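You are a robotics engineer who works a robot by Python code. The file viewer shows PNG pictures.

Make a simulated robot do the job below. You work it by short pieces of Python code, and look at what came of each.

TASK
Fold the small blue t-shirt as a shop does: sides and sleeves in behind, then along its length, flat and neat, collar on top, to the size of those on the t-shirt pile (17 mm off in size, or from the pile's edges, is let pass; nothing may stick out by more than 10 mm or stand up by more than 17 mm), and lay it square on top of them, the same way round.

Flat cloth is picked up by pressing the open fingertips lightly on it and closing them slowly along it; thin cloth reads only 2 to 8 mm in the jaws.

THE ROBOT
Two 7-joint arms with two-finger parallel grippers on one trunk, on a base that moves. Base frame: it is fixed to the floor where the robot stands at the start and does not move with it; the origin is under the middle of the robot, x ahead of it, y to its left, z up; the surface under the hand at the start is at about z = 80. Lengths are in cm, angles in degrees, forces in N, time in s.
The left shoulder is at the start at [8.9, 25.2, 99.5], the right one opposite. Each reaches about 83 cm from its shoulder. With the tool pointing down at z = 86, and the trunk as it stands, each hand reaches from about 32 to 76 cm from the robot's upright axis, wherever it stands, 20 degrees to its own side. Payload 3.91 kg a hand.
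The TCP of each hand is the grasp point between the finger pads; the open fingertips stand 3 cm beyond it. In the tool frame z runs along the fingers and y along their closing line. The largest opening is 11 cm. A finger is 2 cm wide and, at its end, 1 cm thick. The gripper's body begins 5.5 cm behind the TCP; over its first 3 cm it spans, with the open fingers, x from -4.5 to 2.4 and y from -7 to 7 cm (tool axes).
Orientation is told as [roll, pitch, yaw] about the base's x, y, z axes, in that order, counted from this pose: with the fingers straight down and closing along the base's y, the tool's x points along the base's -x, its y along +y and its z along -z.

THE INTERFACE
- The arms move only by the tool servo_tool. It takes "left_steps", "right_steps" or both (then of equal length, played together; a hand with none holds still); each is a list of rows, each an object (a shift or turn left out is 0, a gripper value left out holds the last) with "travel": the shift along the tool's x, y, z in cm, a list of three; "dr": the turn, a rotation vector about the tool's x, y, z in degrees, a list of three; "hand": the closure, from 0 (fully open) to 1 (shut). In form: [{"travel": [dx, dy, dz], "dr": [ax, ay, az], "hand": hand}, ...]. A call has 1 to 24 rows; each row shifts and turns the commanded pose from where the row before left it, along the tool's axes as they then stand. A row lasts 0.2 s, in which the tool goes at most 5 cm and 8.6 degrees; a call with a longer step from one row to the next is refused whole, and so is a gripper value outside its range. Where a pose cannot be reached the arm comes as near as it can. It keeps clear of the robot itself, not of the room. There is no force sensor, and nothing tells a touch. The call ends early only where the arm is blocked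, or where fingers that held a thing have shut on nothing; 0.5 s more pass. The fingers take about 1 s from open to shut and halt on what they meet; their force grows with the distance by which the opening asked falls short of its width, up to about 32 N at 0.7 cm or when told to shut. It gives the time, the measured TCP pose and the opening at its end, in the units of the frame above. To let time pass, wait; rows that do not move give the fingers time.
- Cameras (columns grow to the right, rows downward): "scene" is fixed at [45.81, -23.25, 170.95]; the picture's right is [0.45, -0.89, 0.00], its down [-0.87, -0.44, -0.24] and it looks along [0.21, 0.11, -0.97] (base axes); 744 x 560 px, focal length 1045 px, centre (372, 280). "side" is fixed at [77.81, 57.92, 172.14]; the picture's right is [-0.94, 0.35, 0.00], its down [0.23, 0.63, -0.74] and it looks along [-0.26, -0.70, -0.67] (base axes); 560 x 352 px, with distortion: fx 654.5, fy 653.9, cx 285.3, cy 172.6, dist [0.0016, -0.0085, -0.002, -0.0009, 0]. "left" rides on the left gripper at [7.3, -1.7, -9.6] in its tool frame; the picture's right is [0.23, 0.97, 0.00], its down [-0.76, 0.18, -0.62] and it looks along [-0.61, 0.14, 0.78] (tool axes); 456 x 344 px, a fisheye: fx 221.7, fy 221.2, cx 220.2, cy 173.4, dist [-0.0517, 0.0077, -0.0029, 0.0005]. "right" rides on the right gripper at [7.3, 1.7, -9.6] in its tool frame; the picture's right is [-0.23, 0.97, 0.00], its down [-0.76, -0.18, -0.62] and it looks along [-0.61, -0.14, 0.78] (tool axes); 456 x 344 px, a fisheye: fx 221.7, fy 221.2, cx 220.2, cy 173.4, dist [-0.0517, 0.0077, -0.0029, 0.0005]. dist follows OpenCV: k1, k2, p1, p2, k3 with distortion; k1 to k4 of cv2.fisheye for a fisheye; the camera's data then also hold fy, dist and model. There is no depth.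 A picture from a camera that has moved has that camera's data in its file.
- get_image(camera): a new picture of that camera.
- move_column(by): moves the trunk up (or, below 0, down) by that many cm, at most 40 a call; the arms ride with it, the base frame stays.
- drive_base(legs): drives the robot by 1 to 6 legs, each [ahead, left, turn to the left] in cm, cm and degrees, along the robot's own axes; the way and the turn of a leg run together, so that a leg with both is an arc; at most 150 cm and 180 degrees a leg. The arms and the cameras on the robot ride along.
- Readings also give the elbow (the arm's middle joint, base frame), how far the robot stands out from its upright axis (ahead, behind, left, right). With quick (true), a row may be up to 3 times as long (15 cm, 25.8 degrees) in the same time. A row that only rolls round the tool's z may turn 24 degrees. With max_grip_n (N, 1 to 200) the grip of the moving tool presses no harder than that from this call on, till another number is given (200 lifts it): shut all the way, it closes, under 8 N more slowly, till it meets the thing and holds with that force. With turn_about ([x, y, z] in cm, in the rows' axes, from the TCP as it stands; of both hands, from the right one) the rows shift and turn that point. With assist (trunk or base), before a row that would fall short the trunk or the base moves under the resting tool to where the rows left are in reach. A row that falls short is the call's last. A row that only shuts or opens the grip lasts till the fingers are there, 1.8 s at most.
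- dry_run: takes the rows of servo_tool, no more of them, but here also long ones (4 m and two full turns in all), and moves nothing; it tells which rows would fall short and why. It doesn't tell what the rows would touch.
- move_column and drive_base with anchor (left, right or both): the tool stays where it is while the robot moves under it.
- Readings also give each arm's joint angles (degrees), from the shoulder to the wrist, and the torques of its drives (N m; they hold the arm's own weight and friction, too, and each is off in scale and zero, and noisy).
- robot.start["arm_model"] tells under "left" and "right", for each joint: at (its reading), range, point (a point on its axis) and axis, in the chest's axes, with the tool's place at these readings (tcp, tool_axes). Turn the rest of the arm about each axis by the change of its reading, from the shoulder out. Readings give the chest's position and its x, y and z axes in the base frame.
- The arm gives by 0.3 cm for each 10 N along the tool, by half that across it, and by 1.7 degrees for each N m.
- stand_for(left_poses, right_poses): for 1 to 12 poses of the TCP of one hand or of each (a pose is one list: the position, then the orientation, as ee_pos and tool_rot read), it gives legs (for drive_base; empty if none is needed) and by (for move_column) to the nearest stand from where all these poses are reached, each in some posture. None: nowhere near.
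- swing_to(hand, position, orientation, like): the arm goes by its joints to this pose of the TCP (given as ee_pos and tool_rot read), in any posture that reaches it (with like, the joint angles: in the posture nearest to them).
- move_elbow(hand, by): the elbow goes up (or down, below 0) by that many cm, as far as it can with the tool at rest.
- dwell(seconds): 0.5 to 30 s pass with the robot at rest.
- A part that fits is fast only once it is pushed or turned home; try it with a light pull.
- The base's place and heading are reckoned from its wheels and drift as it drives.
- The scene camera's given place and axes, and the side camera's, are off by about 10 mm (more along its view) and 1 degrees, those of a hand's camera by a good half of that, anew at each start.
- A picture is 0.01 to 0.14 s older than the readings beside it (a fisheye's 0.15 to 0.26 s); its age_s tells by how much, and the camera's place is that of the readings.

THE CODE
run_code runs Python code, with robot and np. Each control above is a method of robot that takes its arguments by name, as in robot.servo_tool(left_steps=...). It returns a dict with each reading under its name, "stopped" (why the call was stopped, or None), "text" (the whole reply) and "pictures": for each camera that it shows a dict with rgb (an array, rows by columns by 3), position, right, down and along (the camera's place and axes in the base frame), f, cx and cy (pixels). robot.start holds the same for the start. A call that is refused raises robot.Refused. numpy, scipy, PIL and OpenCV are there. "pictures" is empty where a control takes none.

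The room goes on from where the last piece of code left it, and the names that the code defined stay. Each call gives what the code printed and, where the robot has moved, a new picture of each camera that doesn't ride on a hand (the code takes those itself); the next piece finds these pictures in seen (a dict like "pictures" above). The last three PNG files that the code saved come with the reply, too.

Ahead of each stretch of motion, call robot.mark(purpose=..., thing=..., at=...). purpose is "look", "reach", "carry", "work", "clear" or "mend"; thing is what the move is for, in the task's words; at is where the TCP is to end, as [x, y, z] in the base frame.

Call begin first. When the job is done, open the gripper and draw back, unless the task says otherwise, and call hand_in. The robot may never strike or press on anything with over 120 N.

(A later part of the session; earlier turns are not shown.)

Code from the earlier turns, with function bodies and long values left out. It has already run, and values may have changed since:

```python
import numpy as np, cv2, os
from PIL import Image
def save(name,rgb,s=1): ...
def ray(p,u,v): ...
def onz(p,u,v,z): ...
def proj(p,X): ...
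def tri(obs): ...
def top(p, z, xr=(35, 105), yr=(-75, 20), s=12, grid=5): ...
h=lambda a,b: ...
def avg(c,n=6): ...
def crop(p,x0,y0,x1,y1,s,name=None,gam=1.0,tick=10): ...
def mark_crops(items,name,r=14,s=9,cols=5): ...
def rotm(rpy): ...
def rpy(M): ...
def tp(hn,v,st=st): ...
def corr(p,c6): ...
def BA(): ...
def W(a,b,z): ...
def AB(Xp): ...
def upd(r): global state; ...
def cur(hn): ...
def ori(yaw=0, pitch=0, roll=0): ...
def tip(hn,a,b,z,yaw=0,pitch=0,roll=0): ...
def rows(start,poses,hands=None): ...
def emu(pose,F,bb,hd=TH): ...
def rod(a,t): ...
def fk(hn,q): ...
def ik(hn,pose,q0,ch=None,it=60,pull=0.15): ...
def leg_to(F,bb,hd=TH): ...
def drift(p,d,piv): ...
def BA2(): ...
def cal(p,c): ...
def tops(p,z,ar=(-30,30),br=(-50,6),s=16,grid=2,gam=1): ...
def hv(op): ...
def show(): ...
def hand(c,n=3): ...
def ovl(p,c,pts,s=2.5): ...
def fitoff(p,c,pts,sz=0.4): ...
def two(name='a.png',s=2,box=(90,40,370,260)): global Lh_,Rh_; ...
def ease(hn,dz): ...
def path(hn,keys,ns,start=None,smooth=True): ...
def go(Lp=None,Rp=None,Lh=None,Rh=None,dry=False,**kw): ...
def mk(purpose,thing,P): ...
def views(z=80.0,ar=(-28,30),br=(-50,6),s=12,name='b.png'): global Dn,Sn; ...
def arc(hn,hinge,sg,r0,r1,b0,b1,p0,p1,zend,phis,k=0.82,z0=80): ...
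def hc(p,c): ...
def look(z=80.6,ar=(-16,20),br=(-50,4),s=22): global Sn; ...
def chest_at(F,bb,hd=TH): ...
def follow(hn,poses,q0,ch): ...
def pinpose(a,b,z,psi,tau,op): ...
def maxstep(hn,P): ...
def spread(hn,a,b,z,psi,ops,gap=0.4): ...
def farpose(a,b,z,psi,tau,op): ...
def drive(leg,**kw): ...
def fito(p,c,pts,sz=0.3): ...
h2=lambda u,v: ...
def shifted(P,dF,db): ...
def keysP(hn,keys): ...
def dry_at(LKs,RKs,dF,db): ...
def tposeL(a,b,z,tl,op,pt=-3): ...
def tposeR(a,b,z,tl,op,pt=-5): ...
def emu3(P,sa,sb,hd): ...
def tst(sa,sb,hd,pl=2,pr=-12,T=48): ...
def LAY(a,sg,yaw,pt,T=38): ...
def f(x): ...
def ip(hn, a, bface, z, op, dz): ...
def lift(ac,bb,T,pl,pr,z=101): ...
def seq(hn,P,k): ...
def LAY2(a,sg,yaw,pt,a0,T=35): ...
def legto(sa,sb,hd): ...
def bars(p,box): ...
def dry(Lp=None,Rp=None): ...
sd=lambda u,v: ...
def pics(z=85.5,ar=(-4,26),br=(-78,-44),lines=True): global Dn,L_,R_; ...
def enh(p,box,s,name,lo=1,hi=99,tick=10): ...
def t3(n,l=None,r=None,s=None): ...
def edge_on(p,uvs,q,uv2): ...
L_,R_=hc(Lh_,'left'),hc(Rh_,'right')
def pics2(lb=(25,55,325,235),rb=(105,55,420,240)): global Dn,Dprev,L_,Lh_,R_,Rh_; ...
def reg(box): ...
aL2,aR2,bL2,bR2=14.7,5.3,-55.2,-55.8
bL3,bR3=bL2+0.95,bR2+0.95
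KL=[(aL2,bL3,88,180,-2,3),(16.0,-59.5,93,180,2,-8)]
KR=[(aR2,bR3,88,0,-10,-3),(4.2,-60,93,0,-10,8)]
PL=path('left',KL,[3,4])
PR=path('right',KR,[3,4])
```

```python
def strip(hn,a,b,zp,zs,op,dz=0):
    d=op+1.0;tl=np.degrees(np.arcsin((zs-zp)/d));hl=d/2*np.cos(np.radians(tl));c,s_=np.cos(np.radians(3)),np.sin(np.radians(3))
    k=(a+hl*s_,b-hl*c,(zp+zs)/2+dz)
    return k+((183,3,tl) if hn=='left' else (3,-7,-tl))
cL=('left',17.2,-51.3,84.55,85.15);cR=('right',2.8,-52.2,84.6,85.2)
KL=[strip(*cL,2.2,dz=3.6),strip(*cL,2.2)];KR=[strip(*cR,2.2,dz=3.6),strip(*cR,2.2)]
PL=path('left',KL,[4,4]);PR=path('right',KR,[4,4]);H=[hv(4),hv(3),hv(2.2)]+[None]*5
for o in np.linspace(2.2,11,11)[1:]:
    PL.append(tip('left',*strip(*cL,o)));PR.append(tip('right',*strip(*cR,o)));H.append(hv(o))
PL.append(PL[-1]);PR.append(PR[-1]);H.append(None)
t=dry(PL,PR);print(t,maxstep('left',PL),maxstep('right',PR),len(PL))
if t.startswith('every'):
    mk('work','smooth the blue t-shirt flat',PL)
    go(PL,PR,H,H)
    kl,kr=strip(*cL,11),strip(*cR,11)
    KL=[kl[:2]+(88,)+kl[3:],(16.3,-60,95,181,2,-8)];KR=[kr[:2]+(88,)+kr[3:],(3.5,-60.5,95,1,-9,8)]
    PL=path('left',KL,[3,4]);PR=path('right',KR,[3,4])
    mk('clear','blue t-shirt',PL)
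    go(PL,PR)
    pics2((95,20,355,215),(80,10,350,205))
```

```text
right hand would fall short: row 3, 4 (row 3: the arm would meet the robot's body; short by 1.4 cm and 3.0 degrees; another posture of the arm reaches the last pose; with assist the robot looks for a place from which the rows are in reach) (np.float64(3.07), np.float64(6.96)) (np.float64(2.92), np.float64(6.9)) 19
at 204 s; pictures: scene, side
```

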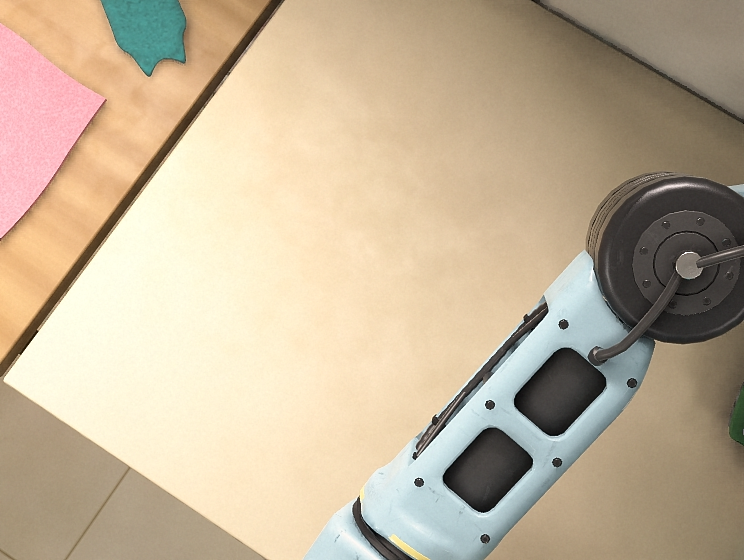

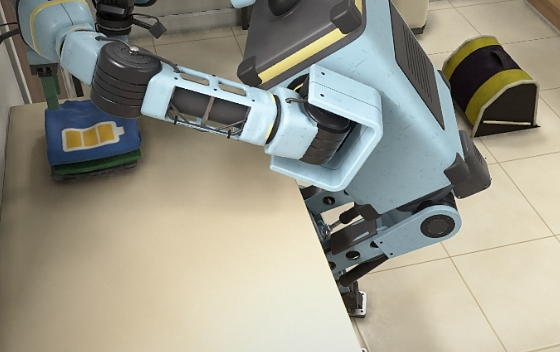

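```python
def strip(hn,a,b,zp,zs,op,dz=0,pt=-9,yw=2):
    d=op+1.0;zs=zp+(zs-zp)*min(1,d/6.5);tl=np.degrees(np.arcsin((zs-zp)/d));hl=d/2*np.cos(np.radians(tl));c,s_=np.cos(np.radians(yw)),np.sin(np.radians(yw))
    k=(a+hl*s_,b-hl*c,(zp+zs)/2+dz)
    return k+((180+yw,3,tl) if hn=='left' else (yw,pt,-tl))
cL=('left',17.2,-51.3,84.6,85.15);cR=('right',2.8,-52.2,84.7,85.25)
done=False
for pt in(-9,-4,-13):
    f=lambda c,o,dz=0:strip(*c,o,dz=dz,pt=pt)
    KL=[f(cL,3,3.2)[:5]+(1,),f(cL,3)];KR=[f(cR,3,3.2)[:5]+(-1,),f(cR,3)]
    PL=path('left',KL,[4,4]);PR=path('right',KR,[4,4]);H=[hv(4.5),hv(3.5),hv(3)]+[None]*5
    for o in np.linspace(3,11,10)[1:]:
        PL.append(tip('left',*f(cL,o)));PR.append(tip('right',*f(cR,o)));H.append(hv(o))
    PL.append(PL[-1]);PR.append(PR[-1]);H.append(None)
    t=dry(PL,PR);print(pt,t,maxstep('left',PL),maxstep('right',PR),len(PL))
    if t.startswith('every'): done=True;break
if done:
    mk('work','smooth the blue t-shirt flat',PL)
    go(PL,PR,H,H)
    kl,kr=f(cL,11),f(cR,11)
    KL=[kl[:2]+(88,)+kl[3:],(16.3,-60,95,181,2,-8)];KR=[kr[:2]+(88,)+kr[3:],(3.5,-60.5,95,1,-9,8)]
    PL=path('left',KL,[3,4]);PR=path('right',KR,[3,4])
    mk('clear','blue t-shirt',PL)
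    go(PL,PR)
    pics2((95,20,355,215),(80,10,350,205))
```

```text
-9 every row is in reach (np.float64(2.85), np.float64(2.87)) (np.float64(2.7), np.float64(2.78)) 18
left tip [ 17.37 -57.19  84.97] yaw,pitch,roll [181.9   2.9   2.3] open 10.99 q [142.9, 25.8, -104.1, 79.4, -75.8, 83.4, 69.9] tq [18.64, -1.5, 6.74, -2.81, 0.24, -0.38, -0.02]
right tip [  3.02 -58.04  85.03] yaw,pitch,roll [ 2.  -9.2 -2.2] open 10.99 q [134.0, -1.3, -86.5, 87.7, 88.5, -92.6, 70.5] tq [14.67, 2.08, 6.27, -0.42, -0.18, -0.42, 0.04]
t 208.2 stopped None chest [28.66, -46.97, 100.68]
left tip [ 16.31 -60.02  94.97] yaw,pitch,roll [181.    2.1  -8.1] open 10.99 q [151.3, 11.6, -103.5, 61.4, -70.0, 101.5, 65.0] tq [21.56, 1.76, 5.44, -3.21, 0.0, 0.11, -0.02]
right tip [  3.48 -60.54  94.92] yaw,pitch,roll [ 1.3 -9.1  8.3] open 10.99 q [139.4, 6.0, -76.5, 86.3, 97.9, -94.0, 64.4] tq [16.64, 1.86, 7.7, -1.59, -0.01, 0.25, 0.04]
t 210.3 stopped None chest [28.76, -47.04, 100.45]
cams [ 22.92 -59.8  107.45] [ -5.92 -60.36 106.05]
at 210 s; pictures: scene, side, a.png, b.png, c.png
```

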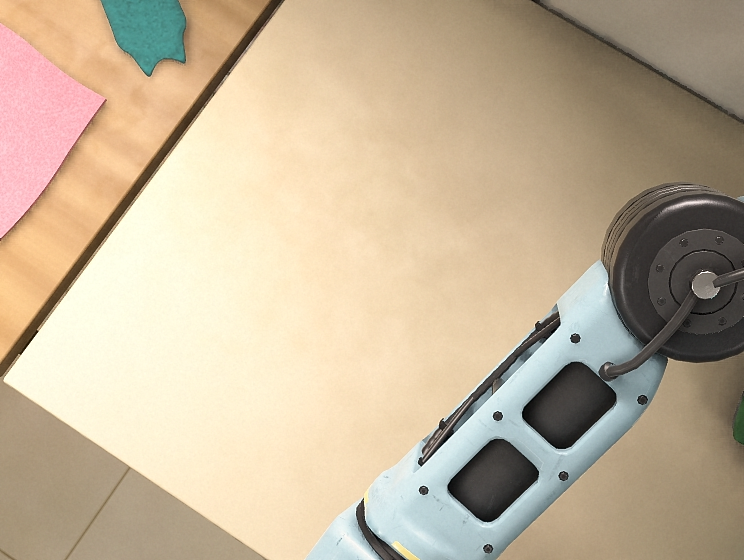

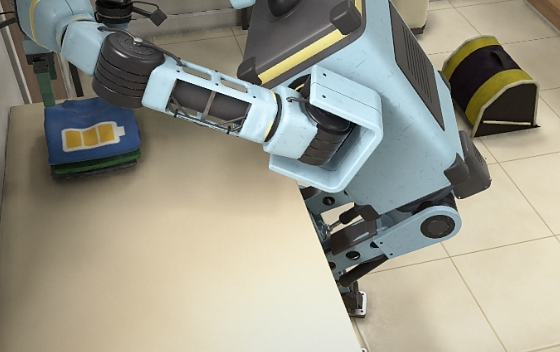

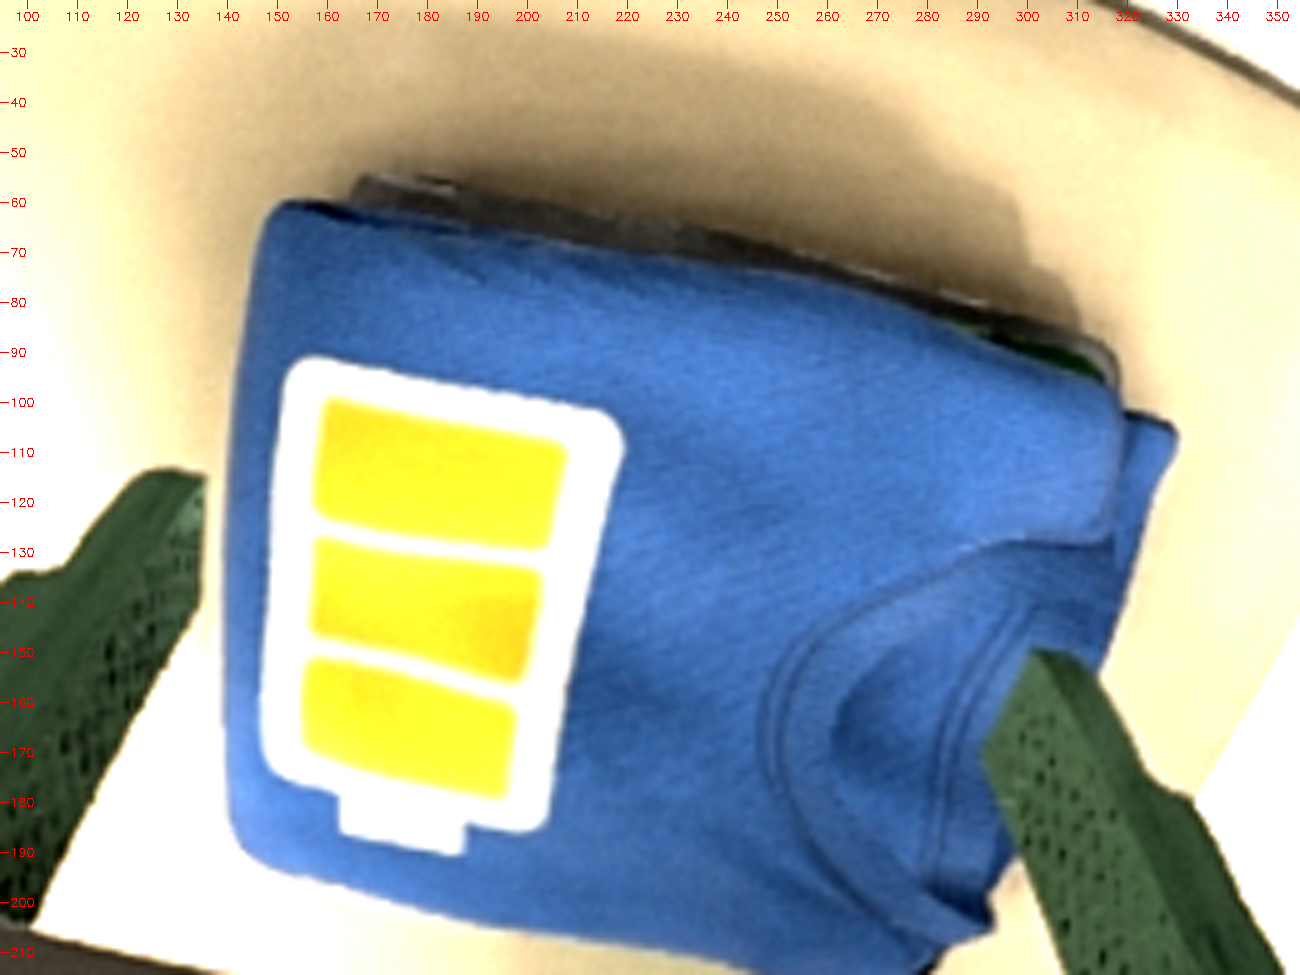

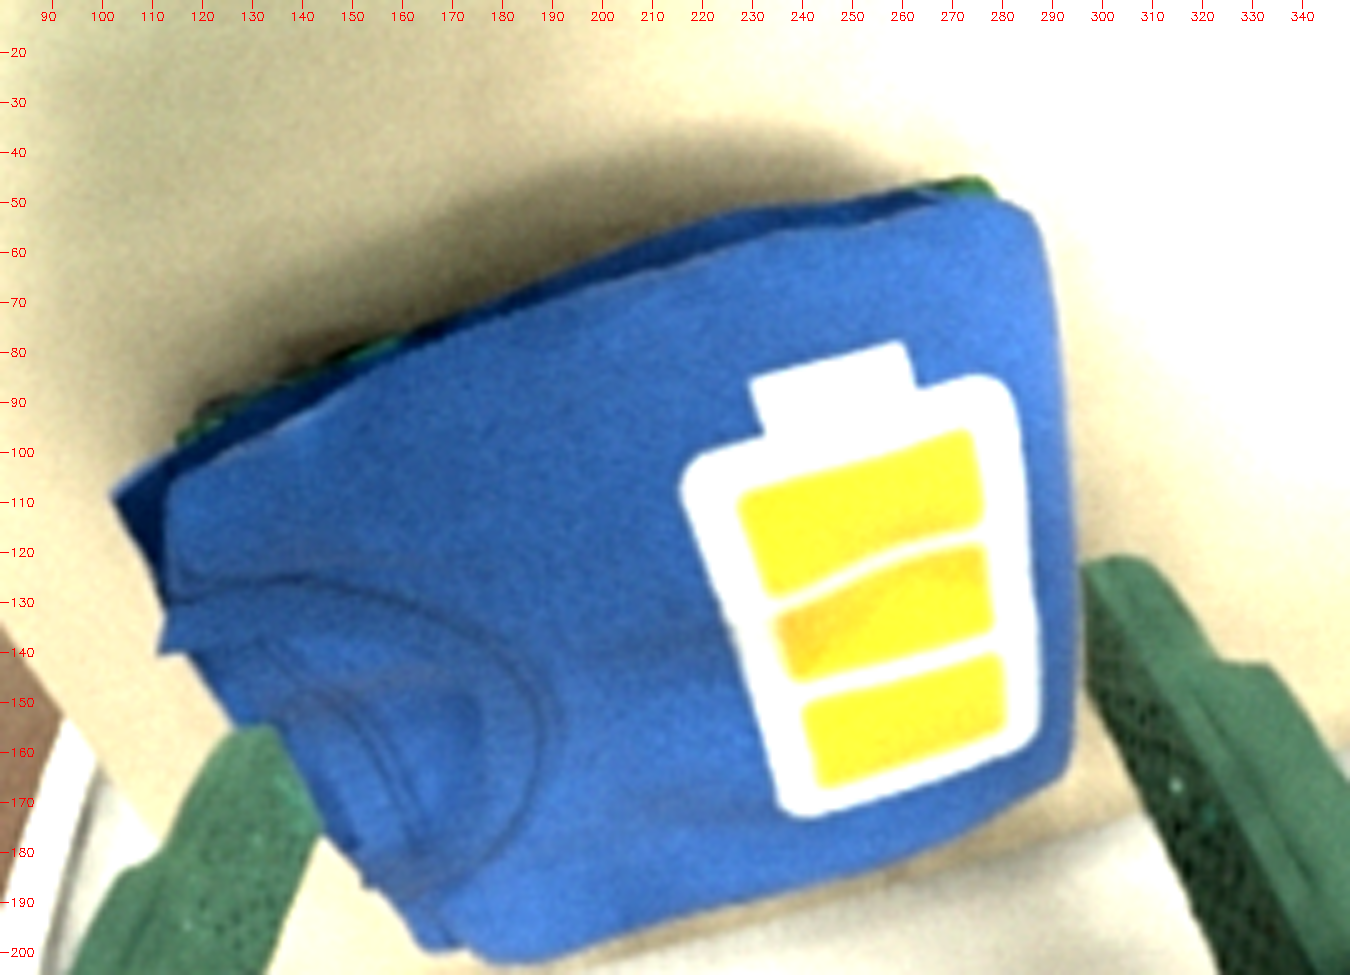

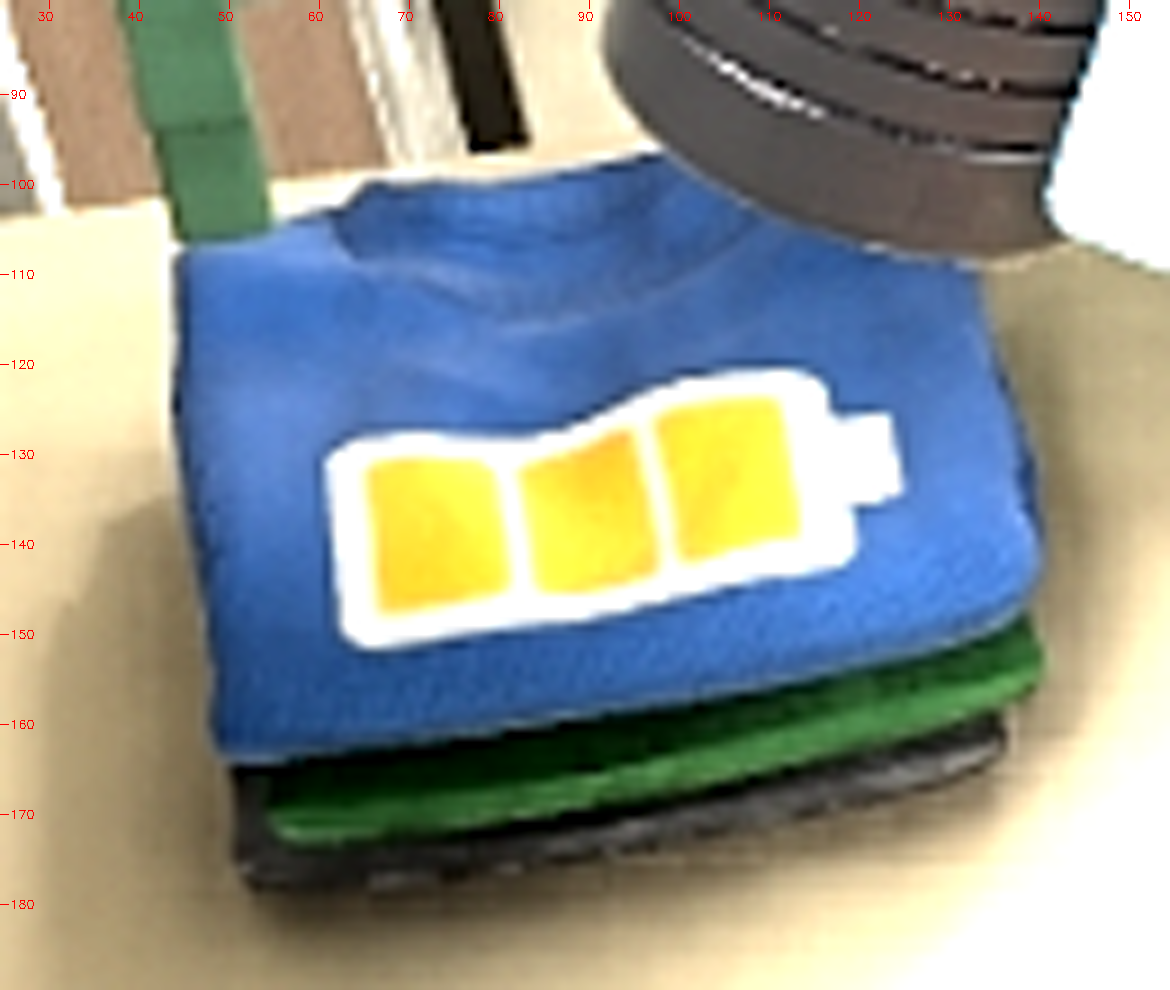

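```python
for nm,box,z in[('pile far',(47,166,66,183),81.5),('pile near',(124,151,144,170),81.5),('print',(58,120,120,152),86)]:
    d,m=reg(box);print(nm,d,m)
pts={}
pts['bars']=[t3('far c/f',(208,108.5),(244,167),(65.5,131)),t3('far c/n',(204,129.5),(240,151),(79.5,130.5)),t3('far f/f',(160,99),(280.5,155),(67,148)),t3('far f/n',(157,122),(279.5,140),(81.5,145.5)),
 t3('mid c/f',(203,133.5),(238,146),(82.5,131.5)),t3('mid c/n',(199,156),(234,133),(94.5,127.5)),t3('mid f/f',(157.5,127),(278,135.5),(84.5,145.5)),t3('mid f/n',(156.5,146),(276.5,118),(97.5,143)),
 t3('near f/f',(156,151),(276,114),(100.5,142)),t3('near f/n',(155,169),(273.5,95),(113.5,138.5)),t3('near c/n',(196,179),(227,108),(111,123.5)),t3('near c/f',(197.5,161),(234,129),(97,125.5)),t3('knob f/n',(162.5,186.5),(260,78),(125,134)),t3('knob c/n',(187,190.5),(229.5,85.5),(123,125.5))]
t3('neck low',(248,167),(189,156));t3('near tip',(293.5,205),(111,140.5));t3('far tip',None,(152,187),(66,100));t3('far hem c',(330,106),(165,199));t3('far sh',(316,98),(178,202),(45,108));t3('near neck/sh',(283,209),(113,130));t3('back neck',(282,185),(153,157))
t3('far loop',(151,61),(292,163),(49,162));t3('near loop',(143,189),(285,52),(139,145))
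# outlines
def outline(p,z):
    im=p['rgb'].astype(float);m=(im[...,2]>im[...,0]*1.25)&(im[...,2]>im[...,1]*1.1)&(im[...,2]>35);m[225:]=0
    n,lab,st,ce=cv2.connectedComponentsWithStats(m.astype(np.uint8));k=1+np.argmax(st[1:,4])
    c=max(cv2.findContours((lab==k).astype(np.uint8),cv2.RETR_EXTERNAL,cv2.CHAIN_APPROX_NONE)[0],key=len)[:,0]
    return np.array([AB(onz(p,u,v,z)) for u,v in c])[:,:2]
print('green near sh',AB(onz(R_,115,97,82.2)),'green far sh',AB(onz(L_,312,91,82.4)),'green near fold',AB(onz(R_,276,46,82.6)),'grey far fold',AB(onz(L_,167,55,80.6)),'grey far sh',AB(onz(L_,315,89,80.6)))
th=np.radians(2.9);Q=np.array([[np.cos(th),np.sin(th)],[-np.sin(th),np.cos(th)]]);c0=np.array([10.5,-60.6])
oL=(outline(L_,85.0)-c0)@Q.T;oR=(outline(R_,84.6)-c0)@Q.T
for bb in(9,6,3,0,-3,-6,-8): print(bb,'far',oL[abs(oL[:,1]-bb)<.5,0].max().round(2),'near',oR[abs(oR[:,1]-bb)<.5,0].min().round(2))
for aa in(8,5,2,-2,-5,-8):
    o=oL if aa>0 else oR;s_=o[abs(o[:,0]-aa)<.5,1];print(aa,'fold',s_.max().round(2),'collar end',s_.min().round(2))
Image.fromarray(np.hstack([tops(L_,85.0,(-4,26),(-78,-44),24,gam=.7),tops(R_,85.0,(-4,26),(-78,-44),24,gam=.7)])).save('a.png')
```

```text
pile far [-0.25 -0.75] 0.93
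pile near [-0.25 -0.75] 0.95
print [0.25 0.  ] 0.98
far c/f [ 15.1  -57.77  86.33] [0.19, 0.31, 0.18] ('| LR', array([ 15.11, -57.7 ,  86.1 ]))
far c/n [ 12.47 -57.89  85.91] [0.2, 0.26, 0.12] ('| LR', array([ 12.5 , -57.84,  85.75]))
far f/f [ 14.8  -52.52  86.11] [0.14, 0.25, 0.19] ('| LR', array([ 14.72, -52.45,  85.94]))
far f/n [ 12.04 -52.65  86.15] [0.1, 0.17, 0.12] ('| LR', array([ 11.99, -52.6 ,  86.03]))
mid c/f [ 11.88 -57.92  85.58] [0.13, 0.19, 0.09] ('| LR', array([ 11.86, -57.89,  85.48]))
mid c/n [  9.33 -58.15  86.1 ] [0.15, 0.13, 0.08] ('| LR', array([  9.27, -58.15,  86.11]))
mid f/f [ 11.43 -52.75  85.98] [0.1, 0.16, 0.16] ('| LR', array([ 11.33, -52.72,  85.9 ]))
mid f/n [  8.85 -52.91  85.94] [0.11, 0.23, 0.2] ('| LR', array([  8.73, -52.86,  85.8 ]))
near f/f [  8.23 -52.98  86.04] [0.09, 0.22, 0.21] ('| LR', array([  8.09, -52.92,  85.9 ]))
near f/n [  5.61 -53.21  86.21] [0.06, 0.24, 0.21] ('| LR', array([  5.47, -53.13,  86.02]))
near c/n [  5.93 -58.47  86.15] [0.16, 0.22, 0.11] ('| LR', array([  5.87, -58.44,  86.05]))
near c/f [  8.71 -58.15  86.37] [0.13, 0.23, 0.15] ('| LR', array([  8.63, -58.11,  86.24]))
knob f/n [  3.25 -54.46  86.14] [0.14, 0.12, 0.2] ('| LR', array([  3.12, -54.49,  86.17]))
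knob c/n [  3.53 -57.69  85.87] [0.15, 0.16, 0.13] ('| LR', array([  3.43, -57.7 ,  85.86]))
neck low [ 10.27 -63.73  86.93] [0.12, 0.12] 
near tip [  5.89 -71.9   85.63] [0.06, 0.06] 
far tip [ 15.16 -70.37  85.44] [0.0, 0.0] 
far hem c [ 19.62 -70.28  84.41] [0.18, 0.18] 
far sh [ 19.71 -68.12  85.52] [0.2, 0.12, 0.22] ('| LR', array([ 19.89, -68.13,  85.31]))
near neck/sh [  4.68 -70.93  85.59] [0.0, 0.0] 
back neck [  9.25 -68.06  86.75] [0.43, 0.43] 
far loop [ 18.45 -50.21  84.97] [0.2, 0.43, 0.32] ('| LR', array([ 18.43, -50.  ,  84.54]))
near loop [  0.89 -51.29  85.37] [0.21, 0.11, 0.16] ('| LR', array([  0.83, -51.37,  85.51]))
green near sh [  2.22 -70.37  82.2 ] green far sh [ 20.09 -68.49  82.4 ] green near fold [  0.91 -51.01  82.6 ] grey far fold [ 18.86 -50.61  80.6 ] grey far sh [ 20.29 -69.38  80.6 ]
9 far 8.61 near -9.48
6 far 8.77 near -9.94
3 far 8.82 near -10.14
0 far 9.14 near -9.87
-3 far 9.33 near -9.55
-6 far 9.07 near -9.46
-8 far 9.11 near -9.27
8 fold 10.12 collar end -10.13
5 fold 10.29 collar end -10.4
2 fold 10.34 collar end -8.77
-2 fold 10.72 collar end -10.85
-5 fold 10.64 collar end -11.35
-8 fold 10.5 collar end -10.08
at 210 s; pictures: a.png
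```

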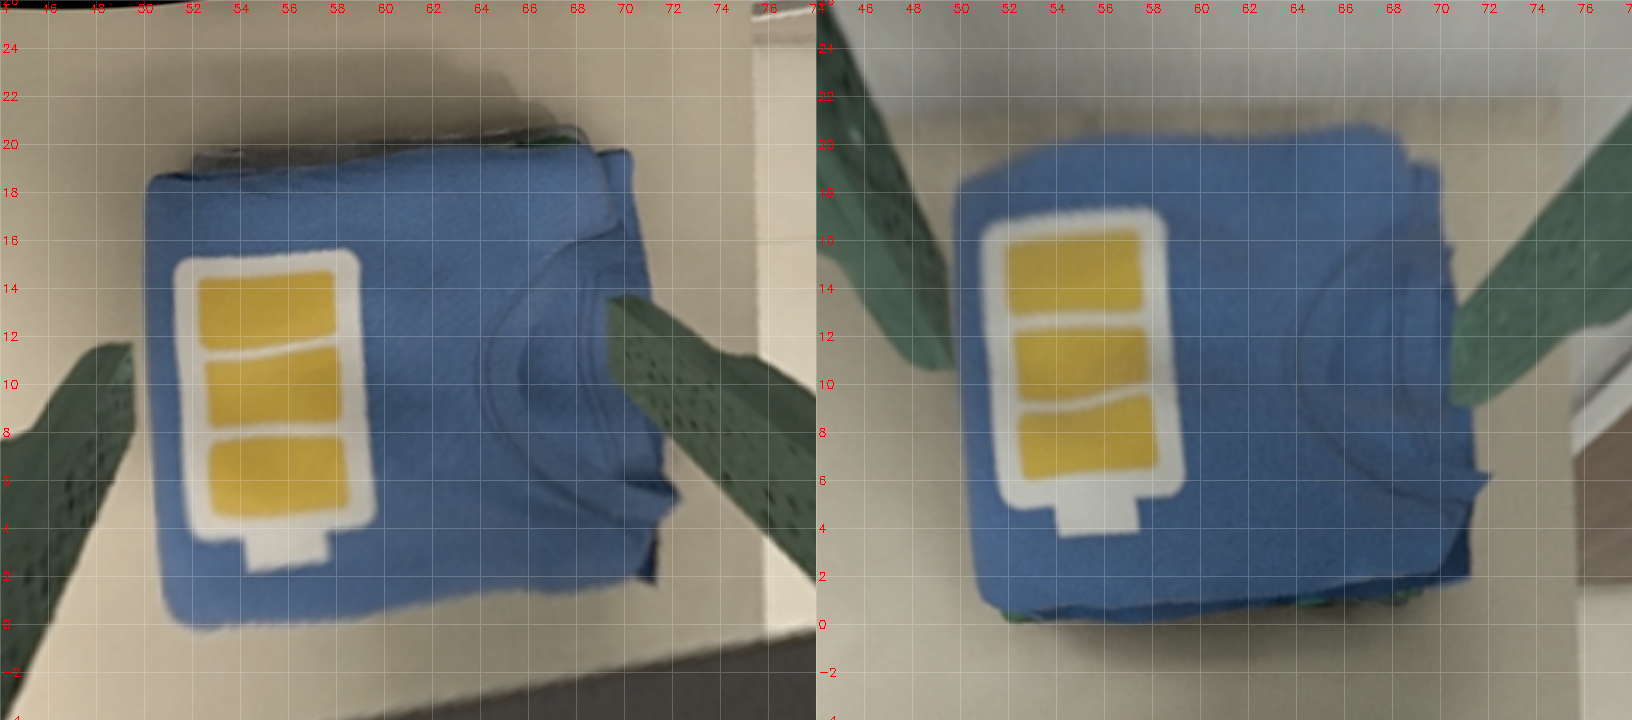

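```python
KL=[(16.4,-65.3,88.2,182,5,0),(16.4,-65.6,84.8,182,5,0),(16.4,-65.6,84.8,182,5,0)]
KR=[(-1.4,-57.3,87.6,3,1,1),(-1.5,-57.0,83.9,3,4,0),(0.7,-56.9,84.1,3,4,0)]
ns=[5,4,6]
PL=path('left',KL,ns);PR=path('right',KR,ns)
HL=[hv(8),hv(5),hv(2.5),hv(1.3)]+[None]*11;HR=[hv(8),hv(5.5),hv(3.2)]+[None]*12
t=dry(PL,PR);print(t,maxstep('left',PL),maxstep('right',PR))
if t.startswith('every'):
    mk('work','square the blue t-shirt on the pile',PL)
    go(PL,PR,HL,HR)
    pics2((25,55,325,235),(75,55,390,240))
```

```text
right hand would fall short: row 14, 15 (row 14: the arm would meet the other arm; short by 0.4 cm and 0.0 degrees; another posture of the arm reaches the last pose; with assist the robot looks for a place from which the rows are in reach) (np.float64(2.13), np.float64(2.6)) (np.float64(2.39), np.float64(3.26))
at 210 s; pictures: scene, side
```

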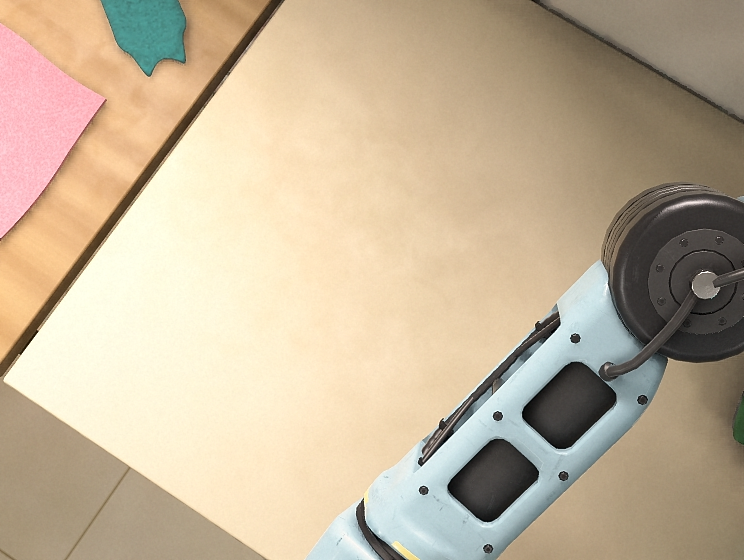

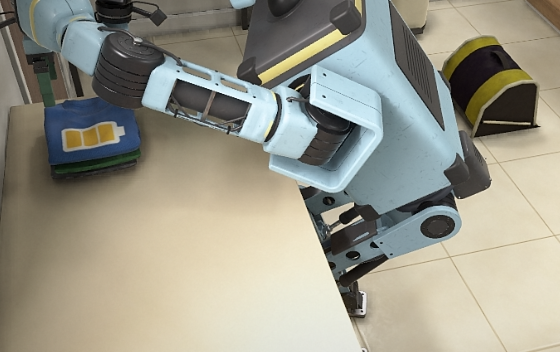

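```python
ok=False
for rl,pl,pr in((6,3,2),(10,2,1),(12,0,0)):
    zl=84.8+0.9*np.sin(np.radians(rl))
    KL=[(16.4,-65.3,88.2,182,pl,rl),(16.4,-65.8,zl,182,pl,rl),(16.4,-65.8,zl,182,pl,rl)]
    KR=[(-1.4,-57.3,87.6,3,0,1),(-1.5,-57.0,83.9,3,pr,0),(0.7,-56.9,84.05,3,pr,0)]
    PL=path('left',KL,ns);PR=path('right',KR,ns)
    t=dry(PL,PR);print(rl,t,maxstep('left',PL),maxstep('right',PR))
    if t.startswith('every'): ok=True;break
HL=[hv(8),hv(5),hv(2.5),hv(1.0)]+[None]*11
if ok:
    mk('work','square the blue t-shirt on the pile',PL)
    go(PL,PR,HL,HR)
    pics2((25,55,325,235),(75,55,390,240))
```

```text
6 every row is in reach (np.float64(2.05), np.float64(4.25)) (np.float64(2.4), np.float64(3.13))
left tip [ 16.38 -65.89  84.94] yaw,pitch,roll [181.7   3.1   5.8] open 0.96 q [141.0, 14.4, -102.0, 69.9, -74.7, 81.0, 71.9] tq [20.61, 0.92, 6.23, -2.73, 0.19, -0.1, 0.02]
right tip [  0.77 -56.96  83.97] yaw,pitch,roll [ 3.1  1.7 -0.1] open 3.22 q [132.1, -3.5, -85.6, 82.3, 97.0, -95.5, 66.8] tq [16.28, 0.94, 7.66, -0.52, -0.07, 0.1, 0.06]
t 213.6 stopped None chest [28.71, -47.02, 100.58]
cams [ 22.73 -62.69  97.15] [ -6.57 -55.12  96.47]
at 214 s; pictures: scene, side, a.png, b.png, c.png
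```

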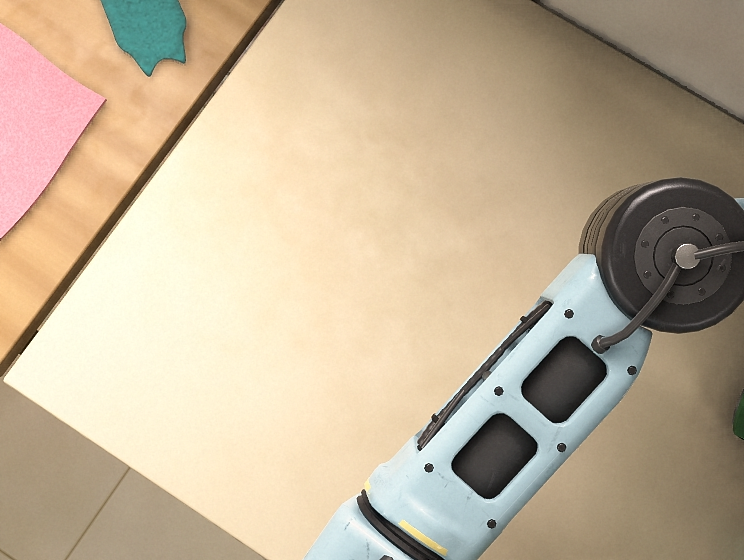

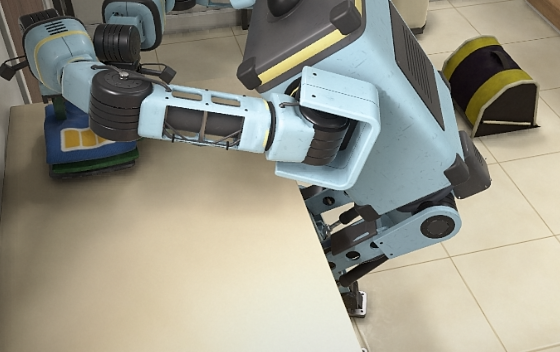

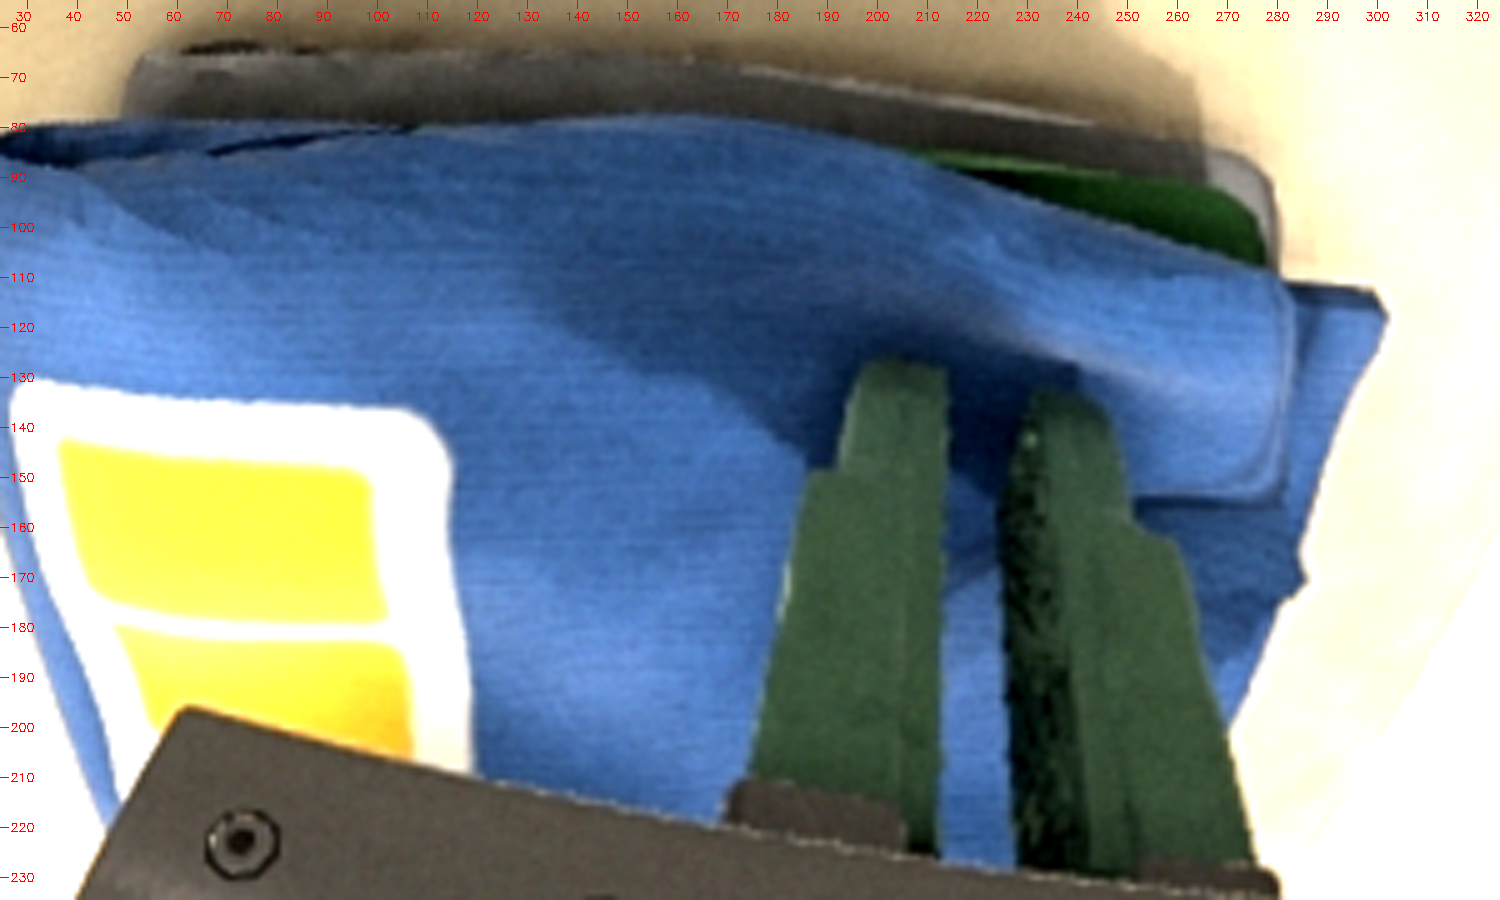

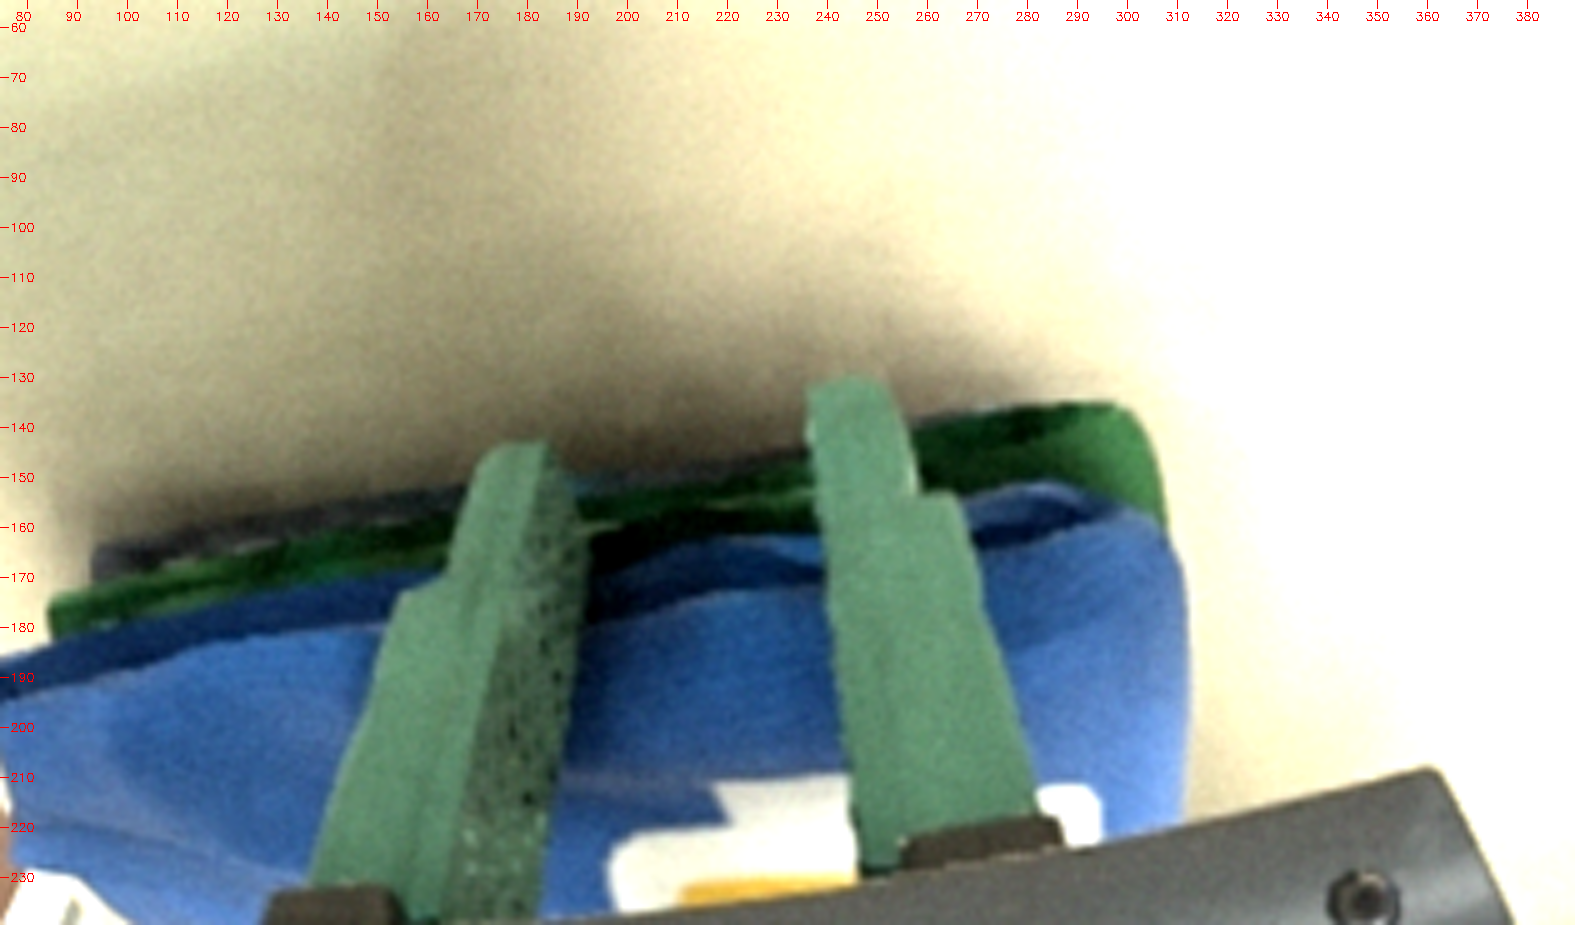

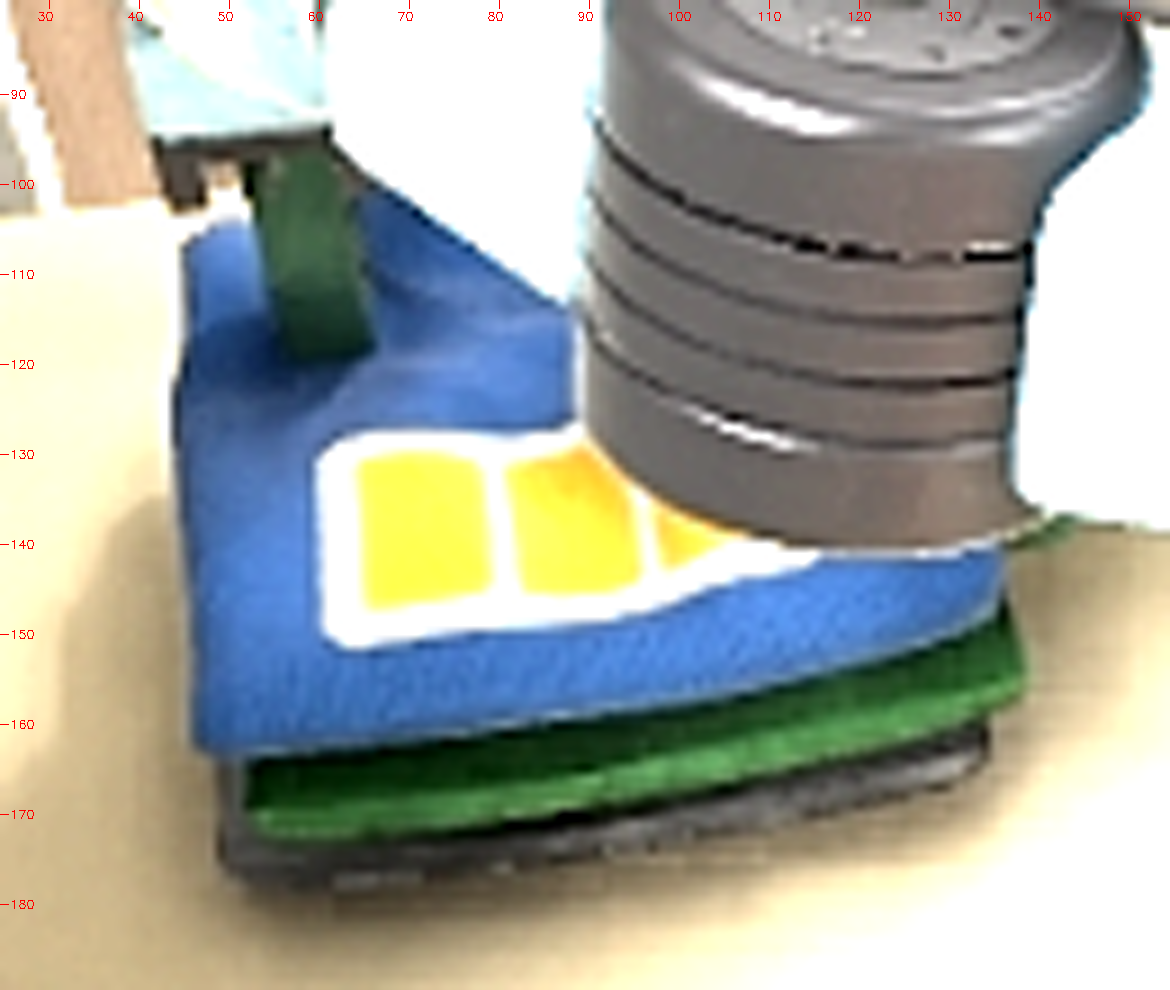

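```python
KL=[(16.4,-65.8,85.2,182,3,6),(16.4,-65.3,88.5,182,3,4),(16.3,-60.5,96,181,2,-8)]
KR=[(-0.3,-57.0,84.3,3,1,0),(-0.4,-57.5,88.5,3,-2,1),(3.0,-60.5,96,1,-9,8)]
ns=[2,2,5]
PL=path('left',KL,ns);PR=path('right',KR,ns)
HL=[None]*4+[hv(4),hv(7),hv(10),0,0];HR=[None]*4+[hv(6),hv(8.5),0,0,0]
t=dry(PL,PR);print(t,maxstep('left',PL),maxstep('right',PR))
if t.startswith('every'):
    mk('clear','blue t-shirt',PL)
    go(PL,PR,HL,HR)
    pics2((95,20,355,215),(80,10,350,215))
    oL=(outline(L_,85.0)-c0)@Q.T;oR=(outline(R_,84.3)-c0)@Q.T
    for bb in(9,6,3,0,-3,-6,-8): print(bb,'far',oL[abs(oL[:,1]-bb)<.5,0].max().round(2),'near',oR[abs(oR[:,1]-bb)<.5,0].min().round(2))
```

```text
every row is in reach (np.float64(2.0), np.float64(3.23)) (np.float64(2.51), np.float64(2.36))
left tip [ 16.28 -60.56  96.04] yaw,pitch,roll [181.1   1.8  -8. ] open 10.99 q [150.9, 10.3, -101.9, 58.8, -70.5, 103.2, 64.3] tq [21.24, 0.83, 5.58, -3.65, -0.04, 0.13, 0.05]
right tip [  3.   -60.59  95.96] yaw,pitch,roll [ 1.  -9.2  8.1] open 10.99 q [139.4, 6.0, -75.1, 86.8, 97.8, -95.5, 65.3] tq [16.32, 1.65, 7.56, -0.96, -0.13, 0.25, 0.1]
t 215.9 stopped None chest [28.7, -47.0, 100.74]
cams [ 22.94 -60.28 108.51] [ -6.44 -60.34 107.06]
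9 far 8.9 near -8.69
6 far 8.97 near -8.74
3 far 9.02 near -9.08
0 far 9.31 near -9.19
-3 far 9.37 near -8.98
-6 far 9.06 near -9.23
-8 far 9.16 near -9.14
at 216 s; pictures: scene, side, a.png, b.png, c.png
```

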